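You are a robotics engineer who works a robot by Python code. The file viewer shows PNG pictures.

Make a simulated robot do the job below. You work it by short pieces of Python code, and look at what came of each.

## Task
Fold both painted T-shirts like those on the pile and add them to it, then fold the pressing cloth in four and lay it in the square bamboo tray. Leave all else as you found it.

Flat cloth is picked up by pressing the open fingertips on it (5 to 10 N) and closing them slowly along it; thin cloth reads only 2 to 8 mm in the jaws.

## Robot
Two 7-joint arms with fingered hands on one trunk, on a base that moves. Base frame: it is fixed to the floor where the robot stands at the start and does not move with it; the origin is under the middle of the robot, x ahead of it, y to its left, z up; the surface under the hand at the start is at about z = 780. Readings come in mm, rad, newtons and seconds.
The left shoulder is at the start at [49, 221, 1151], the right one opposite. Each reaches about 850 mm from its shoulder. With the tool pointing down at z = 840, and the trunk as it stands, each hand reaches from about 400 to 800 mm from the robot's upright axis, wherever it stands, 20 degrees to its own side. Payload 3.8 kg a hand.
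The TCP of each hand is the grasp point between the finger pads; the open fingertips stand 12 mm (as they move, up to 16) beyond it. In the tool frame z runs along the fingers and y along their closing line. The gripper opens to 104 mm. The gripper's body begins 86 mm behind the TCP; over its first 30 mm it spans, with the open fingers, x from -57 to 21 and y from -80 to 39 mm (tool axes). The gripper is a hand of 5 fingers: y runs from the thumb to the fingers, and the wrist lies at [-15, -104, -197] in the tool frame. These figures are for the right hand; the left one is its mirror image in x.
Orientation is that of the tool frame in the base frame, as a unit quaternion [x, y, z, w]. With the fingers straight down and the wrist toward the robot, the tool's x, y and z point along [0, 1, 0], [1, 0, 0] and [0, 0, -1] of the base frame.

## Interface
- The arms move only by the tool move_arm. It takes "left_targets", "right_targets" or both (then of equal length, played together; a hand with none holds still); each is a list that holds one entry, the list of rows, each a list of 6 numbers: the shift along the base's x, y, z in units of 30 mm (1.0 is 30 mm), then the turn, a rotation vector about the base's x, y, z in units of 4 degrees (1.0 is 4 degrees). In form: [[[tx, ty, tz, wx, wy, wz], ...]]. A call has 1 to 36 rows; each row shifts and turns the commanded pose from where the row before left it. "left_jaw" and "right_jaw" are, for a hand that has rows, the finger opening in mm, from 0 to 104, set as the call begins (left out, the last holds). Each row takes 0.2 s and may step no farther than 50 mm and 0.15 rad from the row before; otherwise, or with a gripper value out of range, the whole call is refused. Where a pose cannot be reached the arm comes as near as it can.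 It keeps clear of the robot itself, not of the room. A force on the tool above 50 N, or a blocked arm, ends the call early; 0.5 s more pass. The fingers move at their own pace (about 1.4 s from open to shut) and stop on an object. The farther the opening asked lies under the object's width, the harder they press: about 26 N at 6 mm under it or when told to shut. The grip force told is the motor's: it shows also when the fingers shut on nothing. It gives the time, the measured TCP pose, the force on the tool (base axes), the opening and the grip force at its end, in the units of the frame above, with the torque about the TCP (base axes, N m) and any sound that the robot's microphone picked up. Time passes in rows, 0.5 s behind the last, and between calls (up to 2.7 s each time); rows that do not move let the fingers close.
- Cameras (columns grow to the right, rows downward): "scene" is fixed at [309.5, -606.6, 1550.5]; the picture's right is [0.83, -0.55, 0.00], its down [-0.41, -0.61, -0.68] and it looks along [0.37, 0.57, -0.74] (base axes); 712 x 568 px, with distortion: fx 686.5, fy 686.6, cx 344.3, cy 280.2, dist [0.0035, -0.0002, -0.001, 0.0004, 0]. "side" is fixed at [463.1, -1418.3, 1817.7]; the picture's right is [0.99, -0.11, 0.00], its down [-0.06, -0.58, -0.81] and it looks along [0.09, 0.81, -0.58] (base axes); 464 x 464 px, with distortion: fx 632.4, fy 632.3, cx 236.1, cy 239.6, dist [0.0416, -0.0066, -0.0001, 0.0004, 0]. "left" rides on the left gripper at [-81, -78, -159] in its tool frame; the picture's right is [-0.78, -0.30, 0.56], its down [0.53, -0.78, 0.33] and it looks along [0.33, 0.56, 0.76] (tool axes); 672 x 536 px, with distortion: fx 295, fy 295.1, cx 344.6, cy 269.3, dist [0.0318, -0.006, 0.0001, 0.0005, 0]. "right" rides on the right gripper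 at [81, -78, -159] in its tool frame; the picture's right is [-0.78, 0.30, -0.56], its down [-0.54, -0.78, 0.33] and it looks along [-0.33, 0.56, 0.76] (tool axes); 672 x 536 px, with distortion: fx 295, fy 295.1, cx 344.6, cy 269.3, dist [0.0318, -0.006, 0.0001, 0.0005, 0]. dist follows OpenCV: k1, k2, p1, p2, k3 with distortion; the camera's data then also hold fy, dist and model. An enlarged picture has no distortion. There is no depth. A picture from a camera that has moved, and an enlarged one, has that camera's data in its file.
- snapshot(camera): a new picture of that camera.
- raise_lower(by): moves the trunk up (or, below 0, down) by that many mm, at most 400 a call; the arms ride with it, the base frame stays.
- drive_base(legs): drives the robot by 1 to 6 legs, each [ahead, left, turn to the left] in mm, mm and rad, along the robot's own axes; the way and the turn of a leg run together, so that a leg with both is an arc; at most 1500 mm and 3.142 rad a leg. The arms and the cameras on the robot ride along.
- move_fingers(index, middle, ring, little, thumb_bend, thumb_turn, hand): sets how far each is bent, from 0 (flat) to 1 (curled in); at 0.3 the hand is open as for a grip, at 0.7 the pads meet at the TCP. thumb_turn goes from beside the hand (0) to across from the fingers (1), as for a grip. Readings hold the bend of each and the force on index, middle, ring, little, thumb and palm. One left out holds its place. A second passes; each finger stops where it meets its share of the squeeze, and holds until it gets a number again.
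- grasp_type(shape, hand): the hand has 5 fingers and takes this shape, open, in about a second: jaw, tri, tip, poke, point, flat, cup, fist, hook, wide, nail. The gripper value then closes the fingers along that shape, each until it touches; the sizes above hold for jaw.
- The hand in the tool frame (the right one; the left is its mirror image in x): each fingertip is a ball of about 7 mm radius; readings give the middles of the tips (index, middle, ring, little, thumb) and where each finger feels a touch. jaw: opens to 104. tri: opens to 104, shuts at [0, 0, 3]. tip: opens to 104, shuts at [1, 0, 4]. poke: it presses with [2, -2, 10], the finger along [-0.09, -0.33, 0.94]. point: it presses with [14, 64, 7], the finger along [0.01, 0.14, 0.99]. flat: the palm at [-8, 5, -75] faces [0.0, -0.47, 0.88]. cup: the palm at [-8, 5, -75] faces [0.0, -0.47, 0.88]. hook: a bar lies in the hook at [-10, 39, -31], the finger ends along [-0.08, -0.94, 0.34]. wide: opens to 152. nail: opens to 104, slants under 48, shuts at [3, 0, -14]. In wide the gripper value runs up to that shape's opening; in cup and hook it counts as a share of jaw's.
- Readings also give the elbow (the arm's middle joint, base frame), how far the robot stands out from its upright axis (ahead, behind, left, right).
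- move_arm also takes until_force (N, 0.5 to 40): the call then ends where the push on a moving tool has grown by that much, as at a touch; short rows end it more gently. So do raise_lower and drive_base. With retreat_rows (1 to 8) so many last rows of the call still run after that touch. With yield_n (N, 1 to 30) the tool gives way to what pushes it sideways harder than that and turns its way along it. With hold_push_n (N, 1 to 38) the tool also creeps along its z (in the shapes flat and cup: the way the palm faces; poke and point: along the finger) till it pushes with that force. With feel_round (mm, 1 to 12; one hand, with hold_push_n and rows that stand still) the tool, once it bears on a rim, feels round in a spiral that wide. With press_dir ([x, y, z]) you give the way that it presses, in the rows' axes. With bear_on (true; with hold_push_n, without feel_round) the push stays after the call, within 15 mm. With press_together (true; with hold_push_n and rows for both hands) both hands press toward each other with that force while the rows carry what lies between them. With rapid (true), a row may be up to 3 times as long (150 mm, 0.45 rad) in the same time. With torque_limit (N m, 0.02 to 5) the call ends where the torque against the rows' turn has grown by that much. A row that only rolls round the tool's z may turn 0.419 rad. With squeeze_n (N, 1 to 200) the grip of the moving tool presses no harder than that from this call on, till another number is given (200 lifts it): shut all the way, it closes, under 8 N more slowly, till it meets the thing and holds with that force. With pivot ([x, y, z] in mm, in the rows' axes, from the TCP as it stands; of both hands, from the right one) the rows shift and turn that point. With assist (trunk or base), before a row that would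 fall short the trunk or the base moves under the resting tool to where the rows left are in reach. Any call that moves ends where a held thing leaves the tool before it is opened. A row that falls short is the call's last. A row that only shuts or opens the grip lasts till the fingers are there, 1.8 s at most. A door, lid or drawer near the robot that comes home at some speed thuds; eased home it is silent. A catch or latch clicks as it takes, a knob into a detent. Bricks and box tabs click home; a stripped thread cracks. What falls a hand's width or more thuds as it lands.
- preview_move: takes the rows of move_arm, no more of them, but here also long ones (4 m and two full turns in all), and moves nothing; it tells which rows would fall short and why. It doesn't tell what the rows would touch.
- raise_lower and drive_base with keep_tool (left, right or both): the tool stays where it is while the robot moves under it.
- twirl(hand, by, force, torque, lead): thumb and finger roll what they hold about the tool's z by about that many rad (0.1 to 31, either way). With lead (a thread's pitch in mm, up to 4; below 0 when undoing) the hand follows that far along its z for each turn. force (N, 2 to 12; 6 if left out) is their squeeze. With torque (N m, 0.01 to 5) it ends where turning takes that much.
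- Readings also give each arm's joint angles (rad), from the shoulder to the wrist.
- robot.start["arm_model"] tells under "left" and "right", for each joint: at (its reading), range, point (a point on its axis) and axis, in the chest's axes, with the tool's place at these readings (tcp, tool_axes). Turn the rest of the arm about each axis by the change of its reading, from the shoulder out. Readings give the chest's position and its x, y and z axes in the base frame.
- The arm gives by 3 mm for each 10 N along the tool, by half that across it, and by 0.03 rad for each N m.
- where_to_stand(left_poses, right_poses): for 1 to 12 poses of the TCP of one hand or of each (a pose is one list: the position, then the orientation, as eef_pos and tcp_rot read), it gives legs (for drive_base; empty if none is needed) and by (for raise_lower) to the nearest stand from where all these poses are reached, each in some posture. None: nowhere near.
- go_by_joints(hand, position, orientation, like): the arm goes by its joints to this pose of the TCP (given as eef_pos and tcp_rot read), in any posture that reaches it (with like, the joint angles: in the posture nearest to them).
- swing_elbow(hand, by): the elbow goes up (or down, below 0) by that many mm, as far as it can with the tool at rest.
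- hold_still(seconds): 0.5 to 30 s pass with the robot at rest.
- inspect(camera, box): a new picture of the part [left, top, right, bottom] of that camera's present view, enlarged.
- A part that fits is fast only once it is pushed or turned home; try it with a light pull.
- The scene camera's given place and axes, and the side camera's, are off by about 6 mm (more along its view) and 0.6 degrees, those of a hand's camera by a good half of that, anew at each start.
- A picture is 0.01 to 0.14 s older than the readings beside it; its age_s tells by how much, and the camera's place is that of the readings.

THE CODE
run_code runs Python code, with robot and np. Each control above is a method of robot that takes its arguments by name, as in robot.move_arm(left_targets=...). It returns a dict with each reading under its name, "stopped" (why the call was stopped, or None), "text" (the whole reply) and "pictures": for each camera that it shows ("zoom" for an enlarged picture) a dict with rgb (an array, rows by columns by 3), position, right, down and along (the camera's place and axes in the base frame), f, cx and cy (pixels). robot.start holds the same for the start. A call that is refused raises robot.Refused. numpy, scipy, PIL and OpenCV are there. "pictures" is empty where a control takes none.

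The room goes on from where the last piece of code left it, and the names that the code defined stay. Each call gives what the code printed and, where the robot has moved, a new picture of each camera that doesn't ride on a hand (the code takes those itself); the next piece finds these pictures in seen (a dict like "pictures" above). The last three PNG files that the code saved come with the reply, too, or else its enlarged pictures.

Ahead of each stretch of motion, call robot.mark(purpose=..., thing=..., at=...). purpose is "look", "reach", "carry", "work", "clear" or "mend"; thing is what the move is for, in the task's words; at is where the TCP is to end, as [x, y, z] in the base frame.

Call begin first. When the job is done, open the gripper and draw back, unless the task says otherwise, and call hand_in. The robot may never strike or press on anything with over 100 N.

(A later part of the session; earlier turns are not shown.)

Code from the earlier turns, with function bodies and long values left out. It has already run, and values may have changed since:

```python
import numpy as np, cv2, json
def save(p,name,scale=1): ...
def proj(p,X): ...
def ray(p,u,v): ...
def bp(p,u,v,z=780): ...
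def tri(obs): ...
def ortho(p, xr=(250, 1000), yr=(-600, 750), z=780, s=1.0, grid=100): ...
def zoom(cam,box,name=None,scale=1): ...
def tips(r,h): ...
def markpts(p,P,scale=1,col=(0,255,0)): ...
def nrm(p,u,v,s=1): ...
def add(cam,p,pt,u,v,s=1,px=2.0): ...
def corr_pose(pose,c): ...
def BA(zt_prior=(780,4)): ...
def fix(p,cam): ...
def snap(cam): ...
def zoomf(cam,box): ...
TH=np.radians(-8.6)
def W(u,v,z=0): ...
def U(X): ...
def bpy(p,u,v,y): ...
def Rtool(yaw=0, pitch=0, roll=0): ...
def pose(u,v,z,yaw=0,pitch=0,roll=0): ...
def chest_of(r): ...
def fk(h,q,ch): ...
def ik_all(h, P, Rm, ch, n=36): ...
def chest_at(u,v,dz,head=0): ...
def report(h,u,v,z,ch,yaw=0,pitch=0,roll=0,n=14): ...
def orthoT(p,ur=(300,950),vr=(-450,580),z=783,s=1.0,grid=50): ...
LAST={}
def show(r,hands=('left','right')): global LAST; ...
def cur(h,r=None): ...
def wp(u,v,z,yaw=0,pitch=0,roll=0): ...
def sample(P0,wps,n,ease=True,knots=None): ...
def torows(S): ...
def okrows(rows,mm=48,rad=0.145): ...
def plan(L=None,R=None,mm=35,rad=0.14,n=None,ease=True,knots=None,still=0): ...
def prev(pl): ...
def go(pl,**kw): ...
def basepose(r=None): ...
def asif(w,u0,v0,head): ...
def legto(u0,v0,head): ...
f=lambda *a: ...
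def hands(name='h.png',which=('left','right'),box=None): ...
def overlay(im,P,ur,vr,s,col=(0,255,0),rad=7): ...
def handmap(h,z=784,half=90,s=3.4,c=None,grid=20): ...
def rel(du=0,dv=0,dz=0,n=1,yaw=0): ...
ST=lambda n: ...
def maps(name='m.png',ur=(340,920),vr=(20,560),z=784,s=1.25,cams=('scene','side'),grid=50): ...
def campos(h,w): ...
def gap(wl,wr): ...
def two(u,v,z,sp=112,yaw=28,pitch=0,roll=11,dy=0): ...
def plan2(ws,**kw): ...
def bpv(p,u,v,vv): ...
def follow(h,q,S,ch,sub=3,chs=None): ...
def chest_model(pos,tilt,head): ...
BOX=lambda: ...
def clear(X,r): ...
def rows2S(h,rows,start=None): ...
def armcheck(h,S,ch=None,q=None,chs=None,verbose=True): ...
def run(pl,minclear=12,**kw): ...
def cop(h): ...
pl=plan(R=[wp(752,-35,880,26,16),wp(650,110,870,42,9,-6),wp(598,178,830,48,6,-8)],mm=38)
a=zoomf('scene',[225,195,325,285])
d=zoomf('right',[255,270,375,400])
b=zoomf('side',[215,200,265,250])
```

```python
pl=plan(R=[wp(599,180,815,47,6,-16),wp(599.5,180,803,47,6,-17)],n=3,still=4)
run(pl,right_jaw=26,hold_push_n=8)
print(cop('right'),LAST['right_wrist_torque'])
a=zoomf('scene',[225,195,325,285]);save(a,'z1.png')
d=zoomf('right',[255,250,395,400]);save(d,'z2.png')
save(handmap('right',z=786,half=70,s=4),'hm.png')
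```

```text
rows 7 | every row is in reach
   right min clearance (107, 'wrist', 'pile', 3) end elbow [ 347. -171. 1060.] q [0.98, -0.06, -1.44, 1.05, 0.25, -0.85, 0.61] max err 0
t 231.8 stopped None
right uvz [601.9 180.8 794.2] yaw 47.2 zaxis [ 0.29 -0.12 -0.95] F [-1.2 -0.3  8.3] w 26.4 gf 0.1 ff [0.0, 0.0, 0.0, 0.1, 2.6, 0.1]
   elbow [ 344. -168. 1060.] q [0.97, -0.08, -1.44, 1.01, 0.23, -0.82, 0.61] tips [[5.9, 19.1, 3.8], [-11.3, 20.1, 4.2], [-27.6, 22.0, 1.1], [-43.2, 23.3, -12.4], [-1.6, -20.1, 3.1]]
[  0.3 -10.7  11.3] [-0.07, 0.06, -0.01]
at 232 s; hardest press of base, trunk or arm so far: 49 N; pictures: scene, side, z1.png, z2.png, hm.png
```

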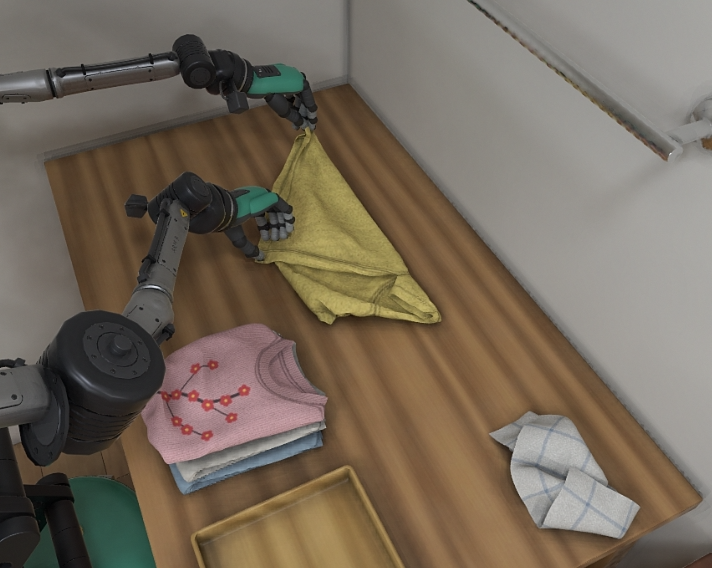

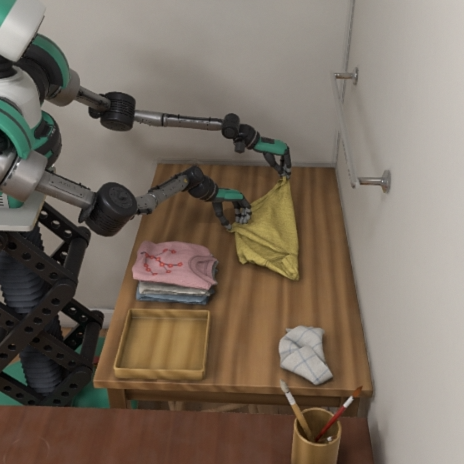

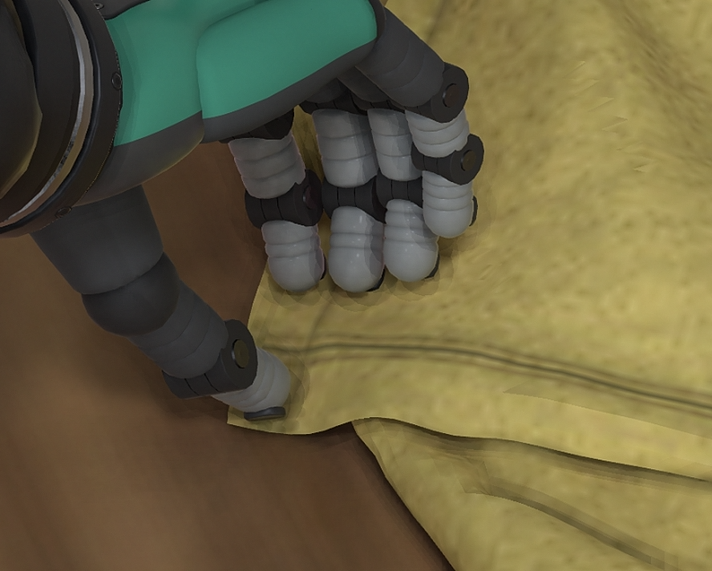

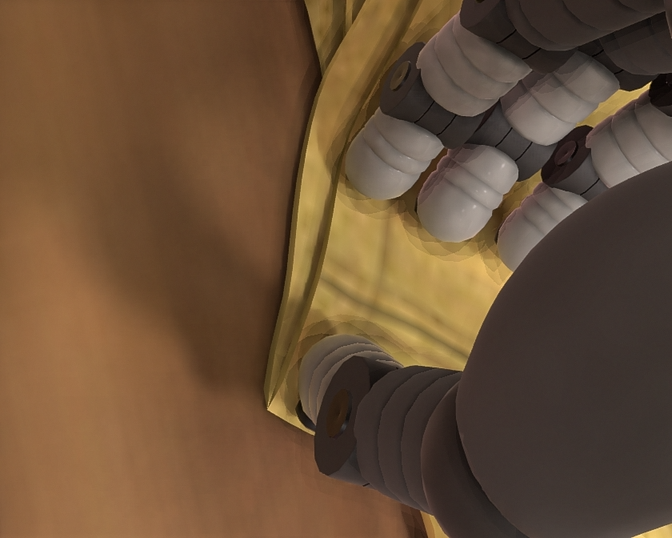

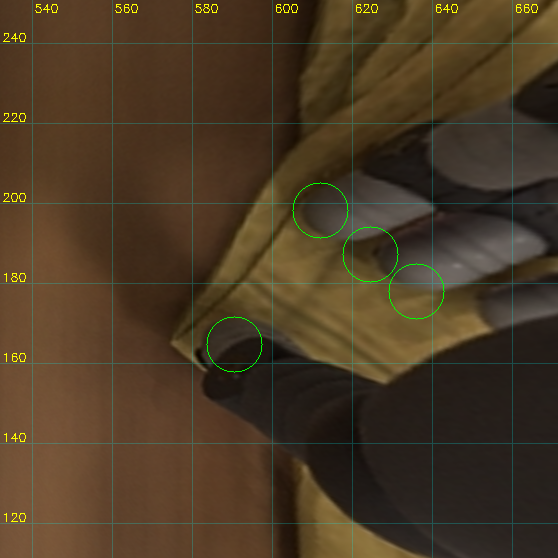

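```python
dR=(Rtool(47,4,-17)*Rtool(47,6,-17).inv()).as_rotvec(degrees=True)/4
r=robot.move_arm(right_targets=[[[0,0,0,*map(float,dR)]]+ST(5)],right_jaw=0,hold_push_n=9);show(r,['right'])
print(cop('right'))
a=zoomf('scene',[225,195,325,285]);save(a,'z1.png')
d=zoomf('right',[255,250,395,400]);save(d,'z2.png')
```

```text
t 233.5 stopped None
right uvz [602.6 179.6 794.2] yaw 46.7 zaxis [ 0.27 -0.14 -0.95] F [-0.1  1.   9.6] w 0.2 gf 18.0 ff [0.0, 0.0, 0.0, 0.0, 0.0, 0.0]
   elbow [ 345. -162. 1059.] q [0.98, -0.1, -1.43, 0.98, 0.26, -0.84, 0.58] tips [[6.5, 16.9, 4.2], [-10.2, 3.8, 5.2], [-28.6, 0.2, -0.3], [-43.6, 2.8, -12.6], [0.4, -5.7, 4.4]]
[ 6.8 13.3 11.7]
at 235 s; hardest press of base, trunk or arm so far: 49 N; pictures: scene, side, z1.png, z2.png
```

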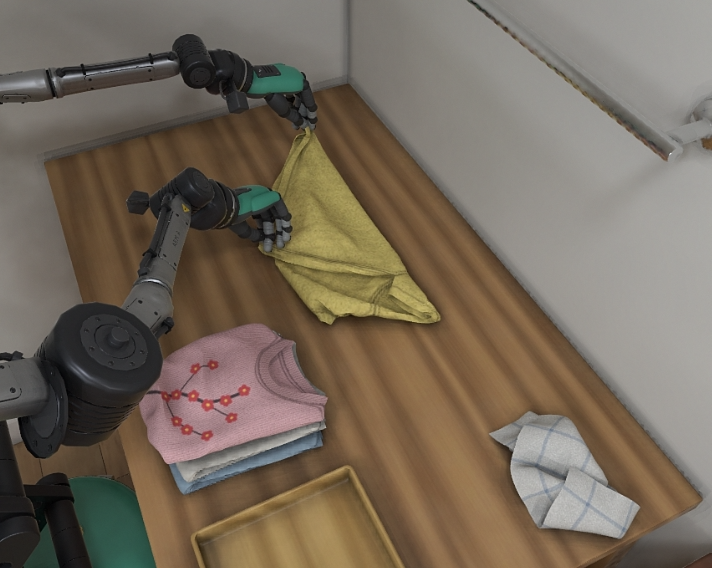

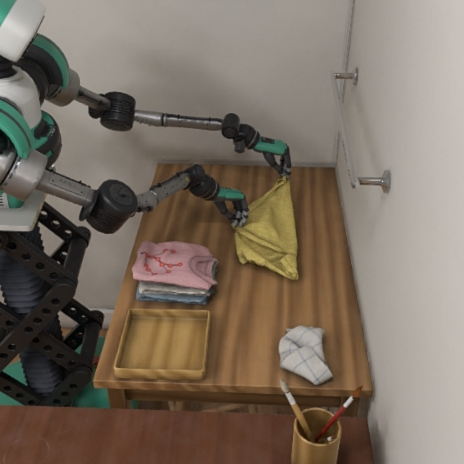

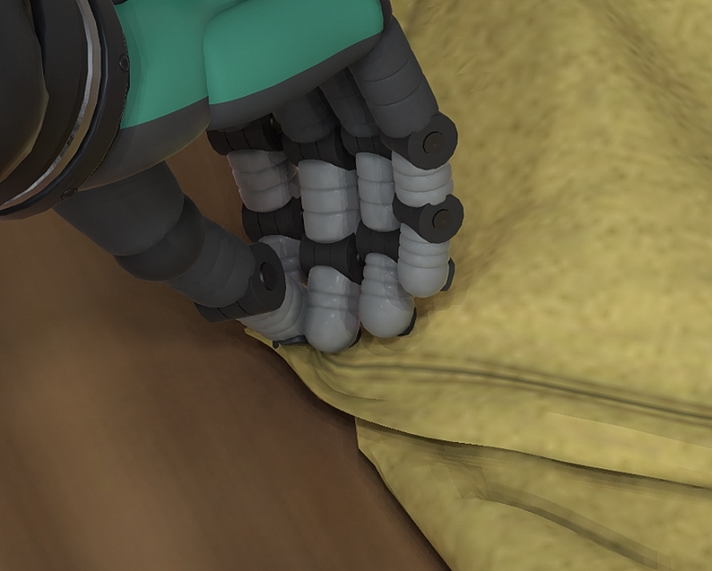

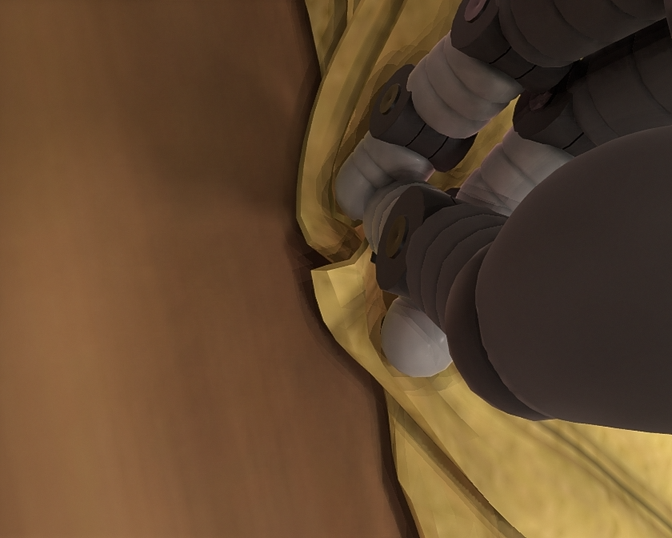

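```python
r=robot.hold_still(seconds=0.5);show(r,['right'])
d=zoomf('right',[295,285,365,355]);save(d,'z2.png')
b=zoomf('side',[215,200,265,250]);save(b,'z3.png')
c=zoomf('left',[600,200,672,400]);save(c,'z1.png')
```

```text
t 235.4 stopped None
right uvz [603.2 181.3 794.1] yaw 46.7 zaxis [ 0.27 -0.14 -0.95] F [1.1 1.5 9.8] w 0.2 gf 25.6 ff [0.0, 0.0, 0.1, 0.1, 0.0, 0.0]
   elbow [ 348. -162. 1063.] q [0.98, -0.1, -1.43, 0.98, 0.26, -0.84, 0.58] tips [[6.3, 14.2, 4.3], [-10.4, -7.9, -1.4], [-28.3, 1.7, -0.4], [-43.7, 4.6, -12.8], [-0.2, 8.8, -1.2]]
at 235 s; hardest press of base, trunk or arm so far: 49 N; pictures: scene, side, z2.png, z3.png, z1.png
```

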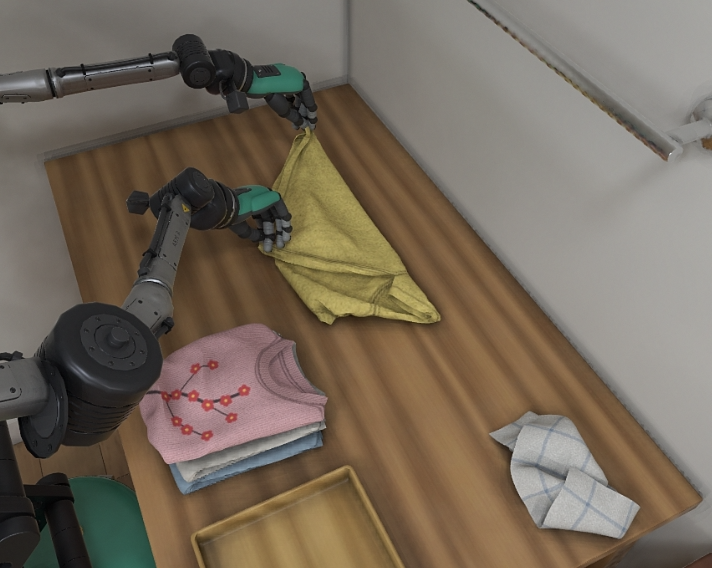

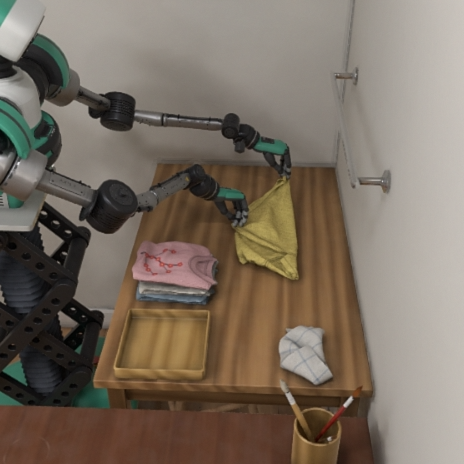

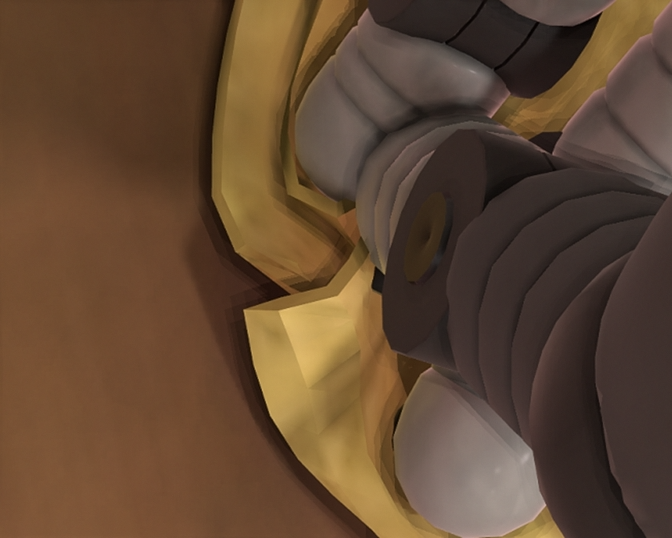

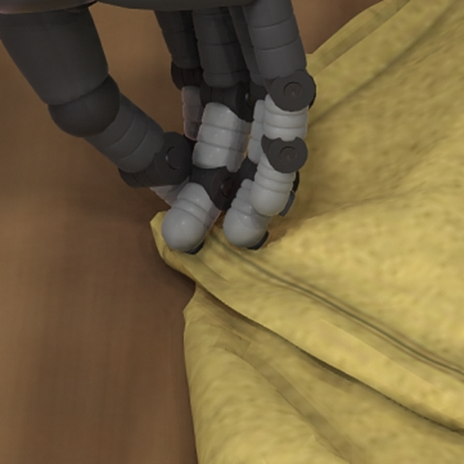

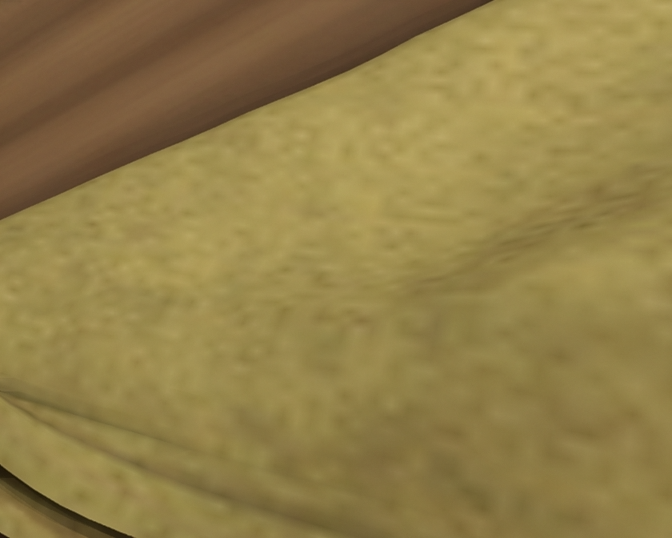

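```python
robot.mark(purpose='carry',thing='yellow T-shirt',at=list(W(600,178,825)))
pl=plan(R=[wp(600,178,828,47,4,-12)],n=2)
run(pl)
a=zoomf('scene',[225,195,325,285]);save(a,'z1.png')
d=zoomf('right',[255,250,395,400]);save(d,'z2.png')
b=zoomf('side',[215,200,265,250]);save(b,'z3.png')
```

```text
rows 2 | every row is in reach
   right min clearance (116, 'wrist', 'pile', 1) end elbow [ 354. -181. 1067.] q [1.01, -0.03, -1.37, 1.1, 0.41, -0.89, 0.5] max err 0
t 236.1 stopped None
right uvz [601.  175.  822.7] yaw 47.4 zaxis [ 0.19 -0.1  -0.98] F [-0.4 -0.1 -0.4] w 0.2 gf 26.0 ff [0.0, 0.0, 0.0, 0.0, 0.0, 0.0]
   elbow [ 362. -185. 1080.] q [1.08, -0.02, -1.48, 1.1, 0.48, -0.87, 0.56] tips [[6.3, 14.2, 4.3], [-10.4, -7.9, -1.4], [-28.3, 1.7, -0.4], [-43.7, 4.6, -12.8], [-0.2, 8.8, -1.2]]
at 236 s; hardest press of base, trunk or arm so far: 49 N; pictures: scene, side, z1.png, z2.png, z3.png
```

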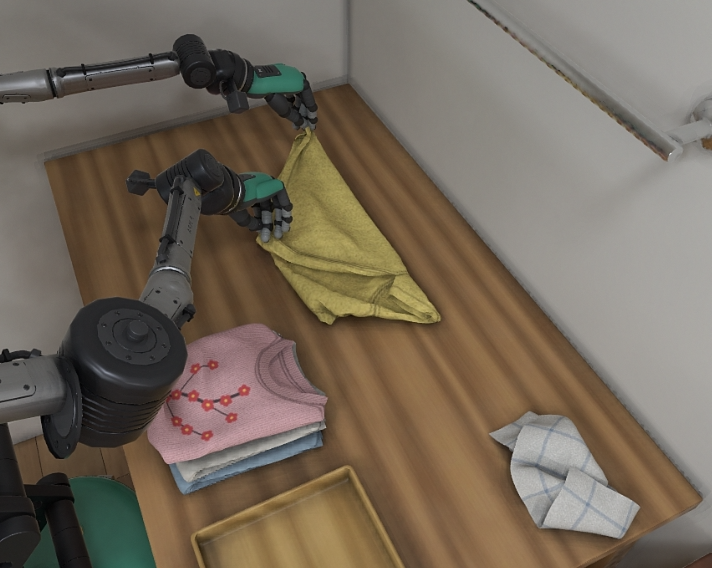

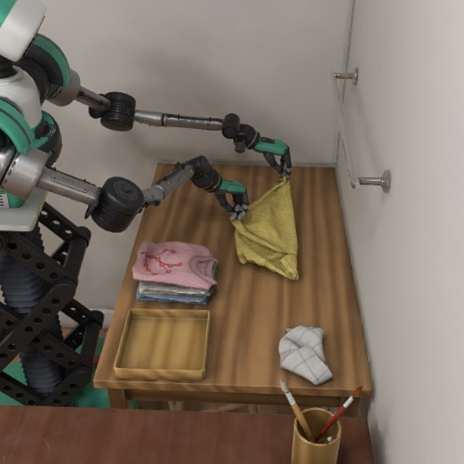

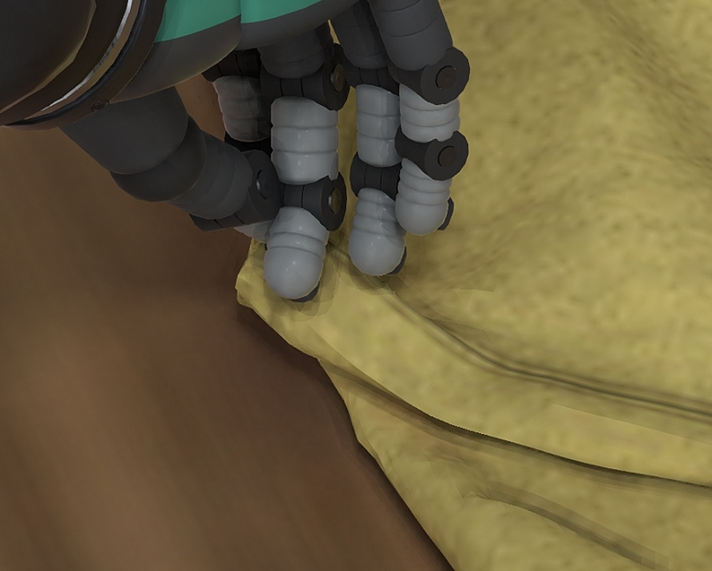

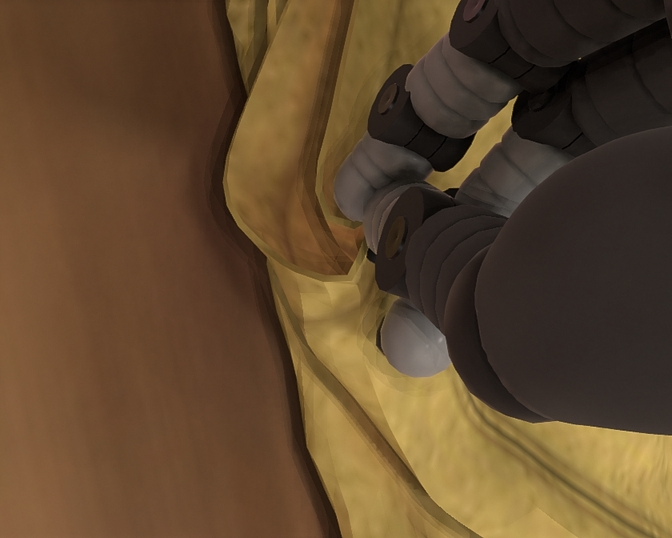

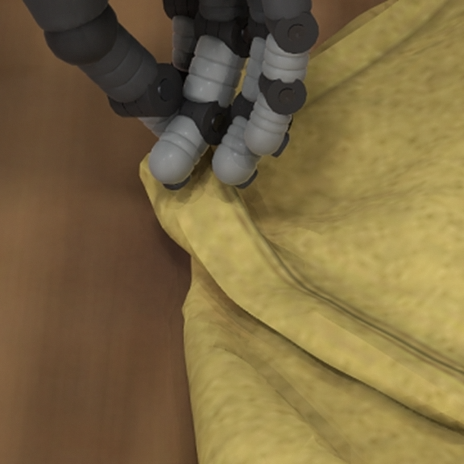

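```python
def path(h,v,yaw0,yaw1,p0,u0=405):
    return [wp(620 if h=='right' else 690,v+(15 if h=='right' else -25),960,yaw0,5),wp(590,v,1170,yaw0,0),wp(500,v,1215,yaw0,p0/2),wp(u0,v,1195,yaw0,p0),wp(u0+60,v,1130,yaw0,p0/2),wp(600,v,1020,yaw1,5),wp(730,v,900,yaw1,15),wp(800,v,805,yaw1,20)]
for h,v,opts in[('left',405,[(0,0,0),(0,0,-20),(25,10,0),(25,10,-20),(45,20,-10),(-20,0,-20)]),('right',145,[(20,20,0),(40,30,0),(40,30,-15),(60,35,-10)])]:
    for o in opts:
        pl=plan(**{h[0].upper():path(h,v,*o)},mm=48)
        rows=pl[h+'_targets'][0];print(h,o,len(rows))
        armcheck(h,rows2S(h,rows))
```

```text
left (0, 0, 0) 37
   left min clearance (14, 'elbow', 'left wall', 17) end elbow [ 320.  304. 1083.] q [0.98, 0.3, -0.17, 0.36, 1.02, -0.37, -0.83] max err 27
left (0, 0, -20) 37
   left min clearance (12, 'elbow', 'left wall', 19) end elbow [ 319.  305. 1084.] q [0.98, 0.32, -0.24, 0.36, 1.08, -0.36, -0.81] max err 27
left (25, 10, 0) 37
   left min clearance (23, 'elbow', 'left wall', 18) end elbow [ 323.  300. 1086.] q [1.0, 0.32, -0.51, 0.35, 0.73, -0.25, -0.13] max err 19
left (25, 10, -20) 37
   left min clearance (10, 'elbow', 'left wall', 19) end elbow [ 328.  301. 1095.] q [1.06, 0.35, -0.86, 0.3, 1.0, -0.2, -0.06] max err 18
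left (45, 20, -10) 41
   left min clearance (10, 'elbow', 'left wall', 21) end elbow [ 339.  280. 1101.] q [1.12, 0.29, -1.09, 0.22, 0.41, -0.22, 0.82] max err 15
left (-20, 0, -20) 37
   left min clearance (10, 'elbow', 'left wall', 19) end elbow [ 320.  309. 1087.] q [1.0, 0.35, -0.43, 0.35, 1.24, -0.33, -0.79] max err 27
right (20, 20, 0) 37
   right min clearance (70, 'wrist', 'pile', 37) end elbow [ 348. -106. 1104.] q [1.07, -0.33, -0.78, 0.25, -0.2, -0.32, 0.82] max err 51
right (40, 30, 0) 37
   right min clearance (62, 'wrist', 'pile', 37) end elbow [ 353. -127. 1093.] q [1.05, -0.25, -0.87, 0.32, 0.36, -0.24, 0.29] max err 51
right (40, 30, -15) 37
   right min clearance (62, 'wrist', 'pile', 37) end elbow [ 353. -127. 1093.] q [1.05, -0.25, -0.87, 0.32, 0.36, -0.24, 0.29] max err 51
right (60, 35, -10) 37
   right min clearance (64, 'wrist', 'pile', 37) end elbow [ 357. -138. 1090.] q [1.05, -0.2, -0.94, 0.37, 0.71, -0.24, -0.03] max err 54
at 236 s; hardest press of base, trunk or arm so far: 49 N; pictures: none, as the robot has not moved
```

```python
L=[wp(700,370,950,0,10),wp(620,385,1110,0,4),wp(580,392,1210,0,0)]
R=[wp(610,160,945,38,5,-5),wp(595,148,1110,28,3),wp(580,146,1210,25,0)]
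pl=plan(L=L,R=R,mm=36,knots=[0,.3,.72,1])
SL=rows2S('left',pl['left_targets'][0]);SR=rows2S('right',pl['right_targets'][0])
print([round(np.linalg.norm(a[0]-b[0])) for a,b in zip(SL,SR)],min(gap(a,b)[0] for a,b in zip(SL,SR)))
robot.mark(purpose='carry',thing='yellow T-shirt',at=list(W(580,146,1210)))
run(pl,minclear=25)
a=zoomf('scene',[120,0,420,340]);save(a,'z1.png');b=zoomf('side',[160,60,320,260]);save(b,'z2.png')
c=zoomf('left',[400,0,672,450]);d=zoomf('right',[0,50,330,500]);save(np.hstack([c['rgb'],d['rgb']]),'z3.png')
```

```text
[235, 233, 232, 230, 229, 229, 229, 229, 231, 233, 235, 238, 239, 241, 243, 244, 245, 246] 63.0
rows 17 | every row is in reach
   left min clearance (55, 'elbow', 'left wall', 13) end elbow [ 240.  449. 1181.] q [1.2, 0.96, -0.4, 1.61, 1.09, -1.73, 0.21] max err 0
   right min clearance (133, 'wrist', 'pile', 1) end elbow [ 407. -183. 1241.] q [1.61, -0.03, -1.0, 1.33, 0.89, -1.68, 0.76] max err 0
t 240.1 stopped None
left uvz [ 578.3  392.8 1209.5] yaw 0.4 zaxis [ 0.  0. -1.] F [0.4 0.2 0.4] w 0.0 gf 25.5 ff [0.0, 0.0, 0.0, 0.0, 0.0, 0.1]
   elbow [ 240.  448. 1175.] q [1.18, 0.95, -0.38, 1.62, 1.07, -1.74, 0.21] tips [[-6.2, 13.4, 6.4], [9.8, -7.0, 0.5], [27.8, 0.4, -0.2], [41.9, 1.2, -11.8], [-0.6, 6.1, 0.4]]
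right uvz [ 578.8  144.9 1210.7] yaw 24.7 zaxis [-0.    0.01 -1.  ] F [-0.6  0.   0. ] w 0.2 gf 26.2 ff [0.0, 0.1, 0.0, 0.0, 0.0, 0.0]
   elbow [ 408. -187. 1243.] q [1.63, -0.01, -1.02, 1.34, 0.92, -1.67, 0.79] tips [[6.3, 14.2, 4.3], [-10.4, -7.9, -1.4], [-28.3, 1.7, -0.4], [-43.7, 4.6, -12.8], [0.0, 9.1, -2.0]]
at 242 s; hardest press of base, trunk or arm so far: 49 N; pictures: scene, side, z1.png, z2.png, z3.png
```

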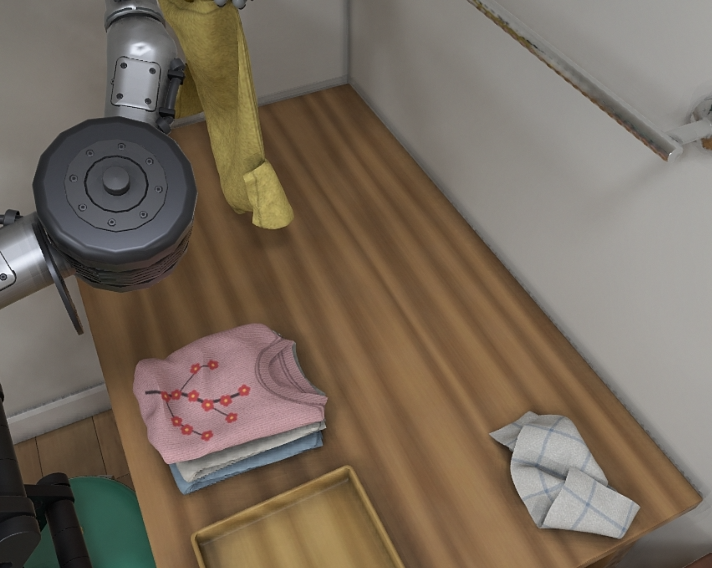

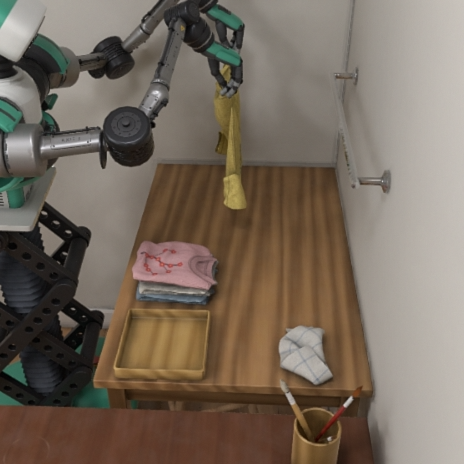

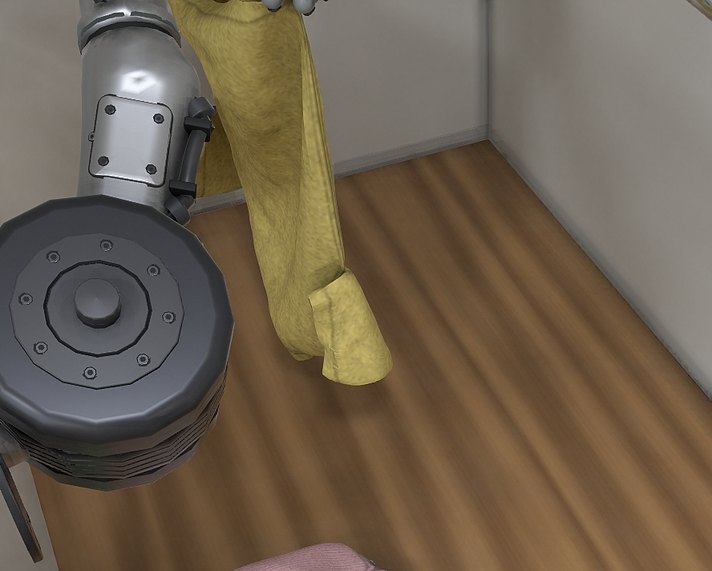

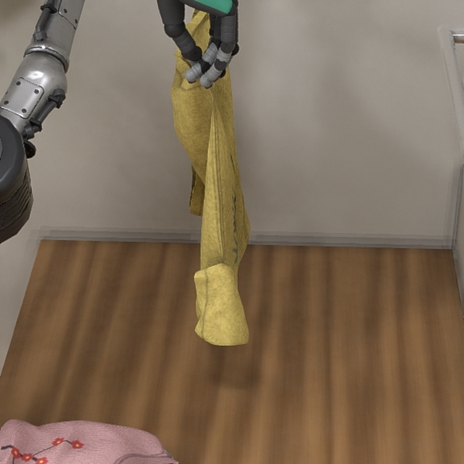

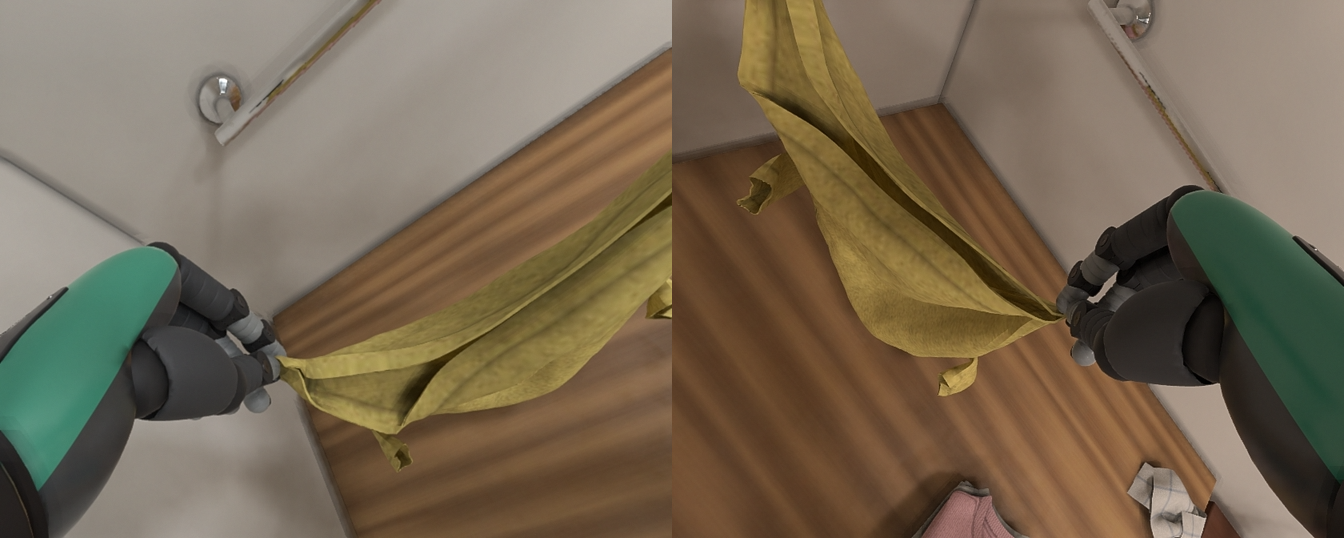

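```python
def bpu(p,x,y,u0):
    A=U(bp(p,x,y,700));C=U(np.array(p['position'],float));t=(u0-C[0])/(A[0]-C[0]);return C+t*(A-C)
d0=zoomf('right',[0,0,200,250]);save(d0,'z1.png')
for q in[(385,312),(328,268),(248,190),(168,90),(143,0)]: print(bpu(d,*q,590).round())
for q in[(290,362),(340,360),(440,342),(560,275),(670,195)]: print(bpu(c,*q,590).round())
for pa,pb in[((325,378),(198,338)),((310,293),(195,273)),((345,268),(232,266))]:
    X=tri([(a,*pa),(b,*pb)]);print(U(X[0]).round(),X[1])
```

```text
[ 590.  155. 1190.]
[ 590.  195. 1167.]
[ 590.  268. 1143.]
[ 590.  352. 1137.]
[ 590.  377. 1179.]
[ 590.  383. 1196.]
[ 590.  365. 1164.]
[ 590.  310. 1106.]
[ 590.  232. 1111.]
[ 590.  182. 1137.]
[580. 148. 873.] [0.2 0.2]
[578. 152. 962.] [1.1 1.1]
[619. 183. 952.] [0.6 0.6]
at 244 s; hardest press of base, trunk or arm so far: 49 N; pictures: z1.png
```

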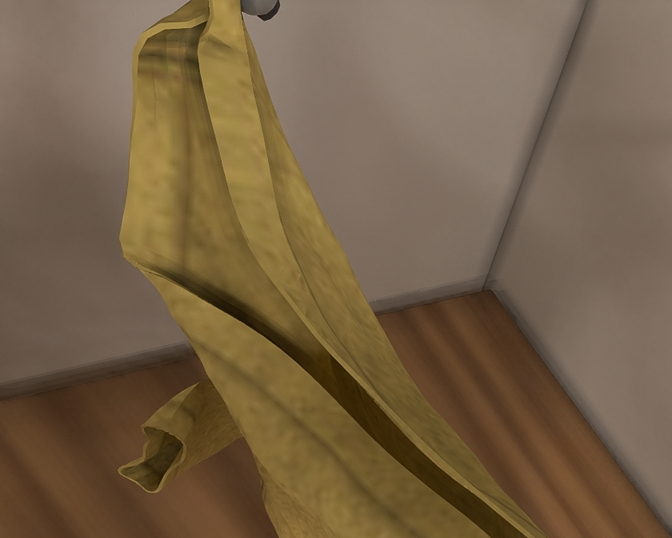

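```python
for back in (100,130,160):
    for h,v,y in(('left',400,0),('right',142,25)):
        s=cur(h)
        ws=[wp(400+back,v,1185,y,0),wp(440+back,v,1150,y,3),wp(520+back,v,1100,y,8),wp(640+back,v,975,y,18)]
        pl=plan(**{h[0].upper():ws},mm=40);print(back,h,end=' ');armcheck(h,rows2S(h,pl[h+'_targets'][0]))
```

```text
100 left    left min clearance (22, 'elbow', 'left wall', 4) end elbow [ 255.  392. 1080.] q [0.83, 0.68, -0.42, 1.2, 0.8, -0.83, -0.01] max err 0
100 right    right min clearance (196, 'wrist', 'rail', 14) end elbow [ 393. -195. 1135.] q [1.27, 0.02, -1.27, 0.98, 0.5, -0.81, 0.78] max err 0
130 left    left min clearance (32, 'elbow', 'left wall', 3) end elbow [ 285.  374. 1096.] q [0.96, 0.6, -0.47, 1.0, 0.82, -0.79, -0.09] max err 0
130 right    right min clearance (167, 'wrist', 'rail', 13) end elbow [ 391. -164. 1148.] q [1.31, -0.09, -1.23, 0.73, 0.58, -0.7, 0.64] max err 0
160 left    left min clearance (44, 'elbow', 'left wall', 2) end elbow [ 317.  349. 1120.] q [1.11, 0.5, -0.5, 0.73, 0.86, -0.73, -0.22] max err 0
160 right    right min clearance (141, 'wrist', 'rail', 12) end elbow [ 375. -102. 1180.] q [1.4, -0.31, -1.13, 0.23, 0.76, -0.52, 0.32] max err 3
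at 244 s; hardest press of base, trunk or arm so far: 49 N; pictures: none, as the robot has not moved
```

```python
bx=U(np.r_[basepose()[:2],0]);print(bx,np.degrees(basepose()[2]-TH))
robot.mark(purpose='carry',thing='yellow T-shirt',at=list(W(438,145,1210)))
r=robot.drive_base(legs=[legto(bx[0]-140,bx[1],np.degrees(basepose()[2]-TH))]);show(r)
print(U(np.r_[basepose()[:2],0]),np.degrees(basepose()[2]-TH))
b=zoomf('side',[110,60,270,260]);save(b,'z2.png')
```

```text
[ 74.74513372 -17.41881123   0.        ] 4.41740809554499
t 245.6 stopped None
left uvz [ 438.6  391.2 1211. ] yaw 0.2 zaxis [ 0.01  0.   -1.  ] F [ 0.3 -0.4 -0.7] w 0.0 gf 26.2 ff [0.0, 0.0, 0.0, 0.0, 0.0, 0.0]
   elbow [ 103.  448. 1179.] q [1.18, 0.95, -0.38, 1.62, 1.07, -1.74, 0.21] tips [[-6.2, 13.4, 6.4], [9.8, -7.0, 0.5], [27.8, 0.4, -0.2], [41.9, 1.2, -11.8], [-0.6, 6.1, 0.4]]
right uvz [ 437.6  145.5 1211.2] yaw 24.7 zaxis [-0.    0.01 -1.  ] F [-0.3  0.7  0.3] w 0.2 gf 26.0 ff [0.1, 0.0, 0.0, 0.0, 0.0, 0.0]
   elbow [ 266. -187. 1245.] q [1.63, -0.01, -1.02, 1.34, 0.92, -1.67, 0.79] tips [[7.2, 14.6, 3.8], [-10.4, -7.9, -1.4], [-28.3, 1.7, -0.4], [-43.7, 4.6, -12.8], [0.0, 9.1, -2.0]]
[-64.69975283 -17.57247801   0.        ] 4.188224977492661
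at 246 s; hardest press of base, trunk or arm so far: 49 N; pictures: scene, side, z2.png
```

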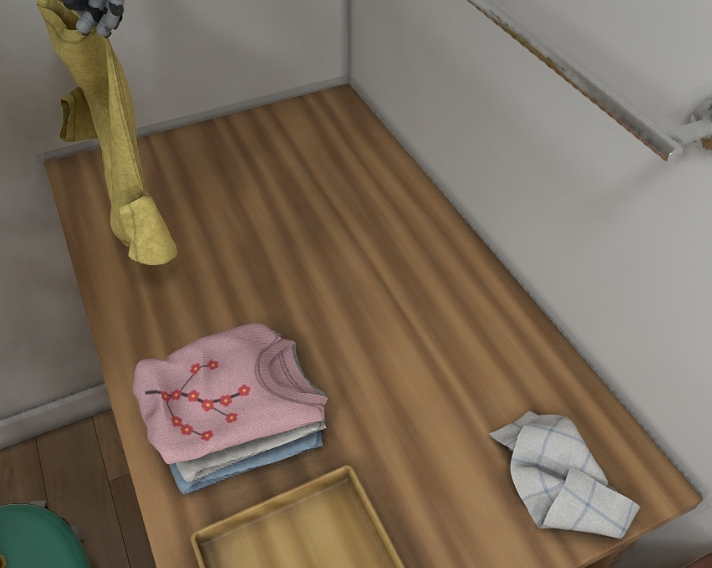

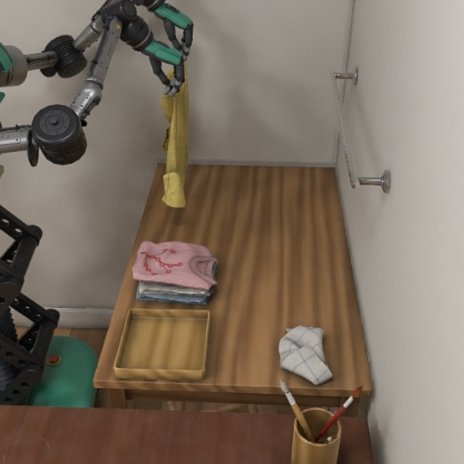

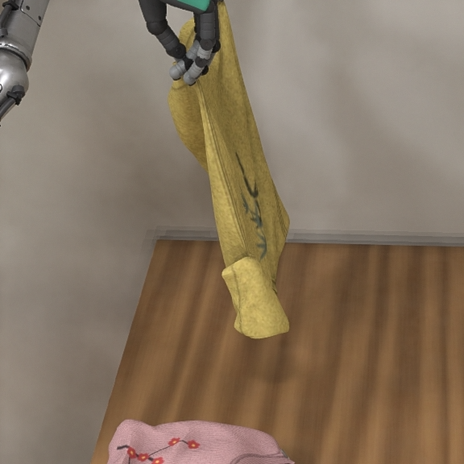

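```python
a=zoomf('scene',[30,70,230,300]);save(a,'z1.png');b=zoomf('side',[130,110,240,220]);save(b,'z2.png')
c=zoomf('left',[380,200,672,536]);d=zoomf('right',[0,150,330,500]);save(np.hstack([c['rgb'],d['rgb']]),'z3.png')
```

```text
at 251 s; hardest press of base, trunk or arm so far: 49 N; pictures: z1.png, z2.png, z3.png
```

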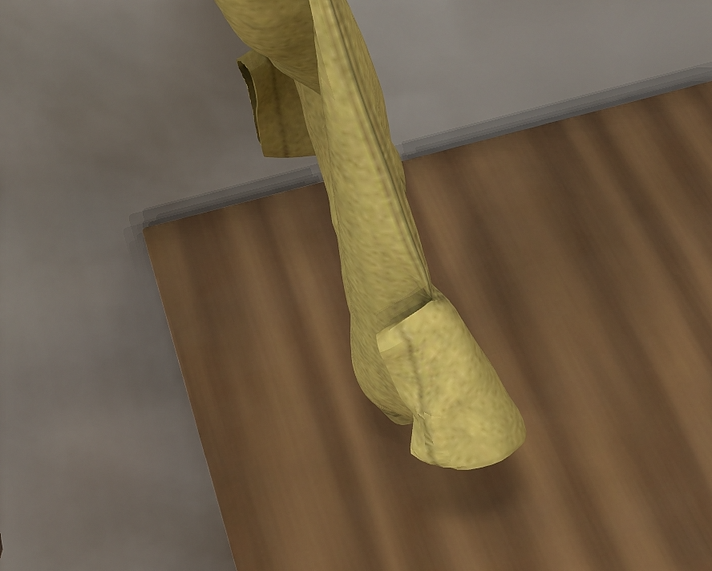

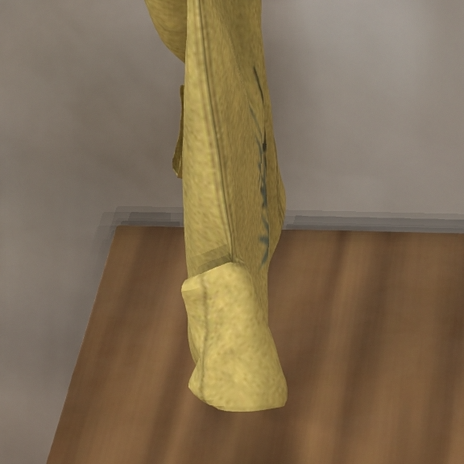

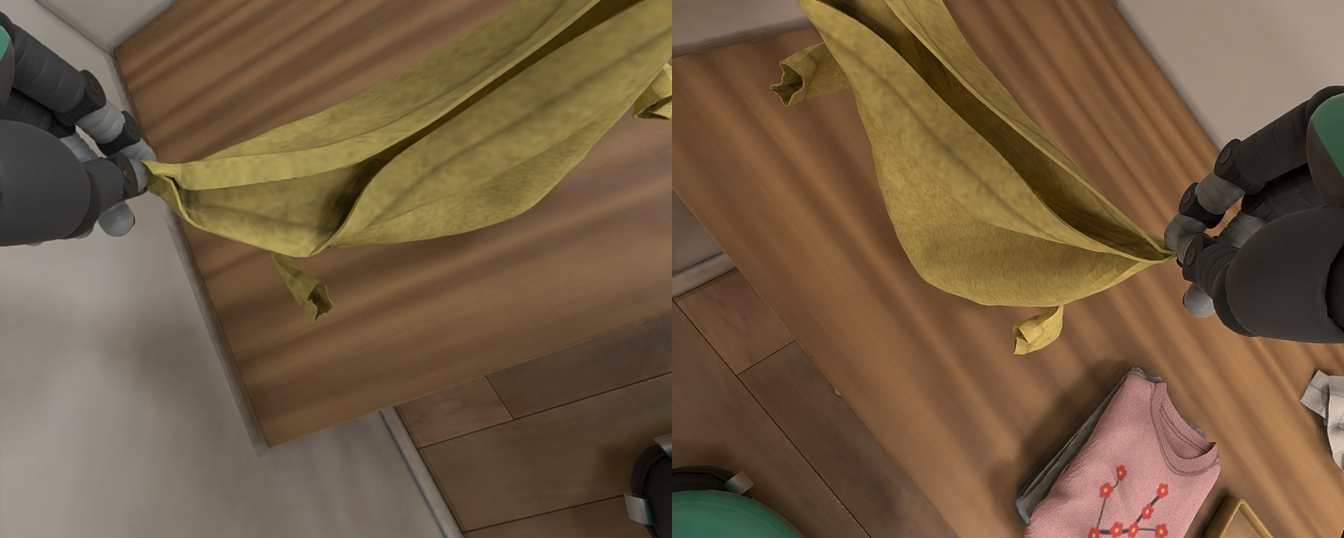

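```python
pts=[(388,1186,0),(425,1150,2),(505,1100,8),(575,1035,14),(630,975,18)]
L=[wp(u,400,z,0,p) for u,z,p in pts];R=[wp(u,142,z,25,p) for u,z,p in pts]
robot.mark(purpose='work',thing='yellow T-shirt',at=list(W(630,142,975)))
pl=plan(L=L,R=R,mm=32)
run(pl,minclear=22)
a=zoomf('scene',[40,70,340,340]);save(a,'z1.png');b=zoomf('side',[140,110,280,250]);save(b,'z2.png')
```

```text
rows 16 | every row is in reach
   left min clearance (32, 'elbow', 'left wall', 4) end elbow [ 145.  373. 1098.] q [0.96, 0.6, -0.47, 0.99, 0.82, -0.78, -0.09] max err 0
   right min clearance (218, 'wrist', 'pile', 16) end elbow [ 248. -160. 1150.] q [1.31, -0.1, -1.23, 0.7, 0.59, -0.69, 0.62] max err 0
t 256.2 stopped None
left uvz [632.4 400.6 974.7] yaw -0.3 zaxis [ 0.31 -0.   -0.95] F [-0.5 -0.3 -1.2] w 0.0 gf 26.2 ff [0.0, 0.0, 0.0, 0.0, 0.0, 0.0]
   elbow [ 146.  376. 1096.] q [0.96, 0.6, -0.46, 1.0, 0.82, -0.78, -0.1] tips [[-6.2, 13.4, 6.4], [9.8, -7.0, 0.5], [27.8, 0.4, -0.2], [41.9, 1.2, -11.8], [-0.6, 6.1, 0.4]]
right uvz [630.7 143.4 975.5] yaw 25.0 zaxis [ 0.28  0.13 -0.95] F [ 0.1  0.2 -0.3] w 0.2 gf 25.7 ff [0.1, 0.0, 0.0, 0.1, 0.0, 0.0]
   elbow [ 254. -164. 1170.] q [1.4, -0.07, -1.46, 0.71, 0.75, -0.64, 0.73] tips [[7.2, 14.6, 3.8], [-10.4, -7.9, -1.4], [-28.3, 1.7, -0.4], [-43.7, 4.6, -12.8], [0.0, 9.1, -2.0]]
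at 257 s; hardest press of base, trunk or arm so far: 49 N; pictures: scene, side, z1.png, z2.png
```

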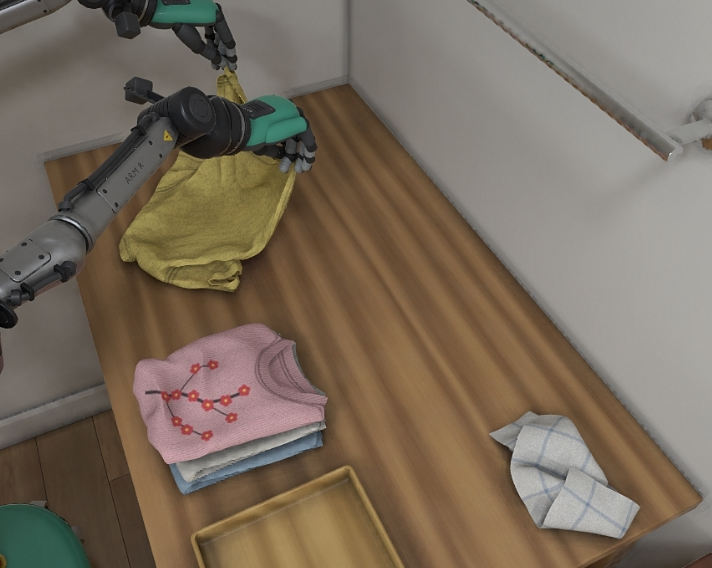

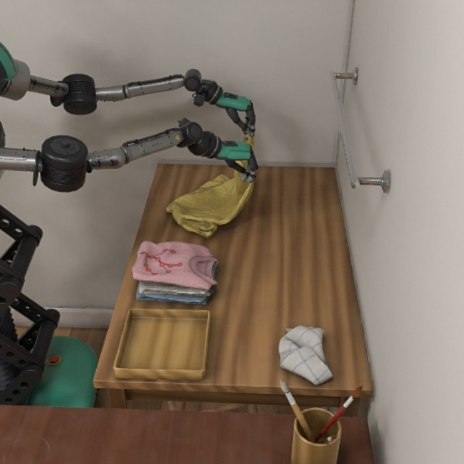

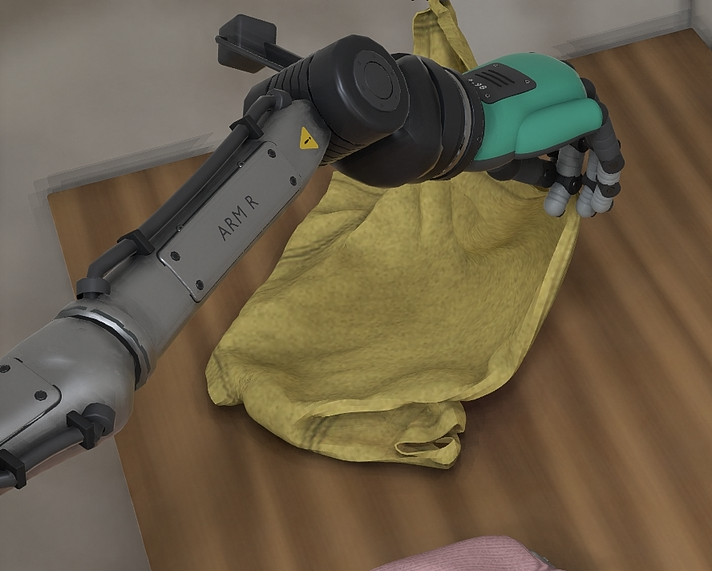

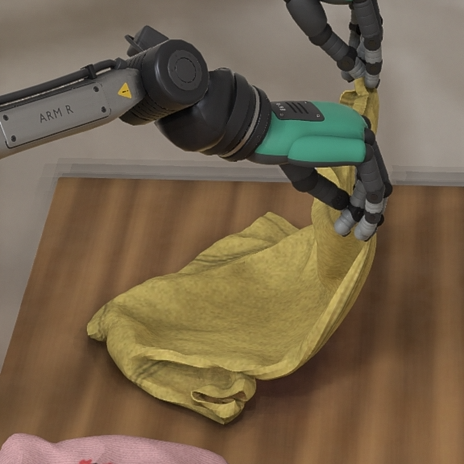

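```python
maps('m.png',ur=(330,720),vr=(40,520),z=788,s=1.6,cams=('scene','side'),grid=50)
c=zoomf('left',[330,150,672,536]);d=zoomf('right',[0,150,340,536]);save(np.hstack([c['rgb'],d['rgb']]),'z3.png')
```

```text
at 257 s; hardest press of base, trunk or arm so far: 49 N; pictures: m.png, z3.png
```

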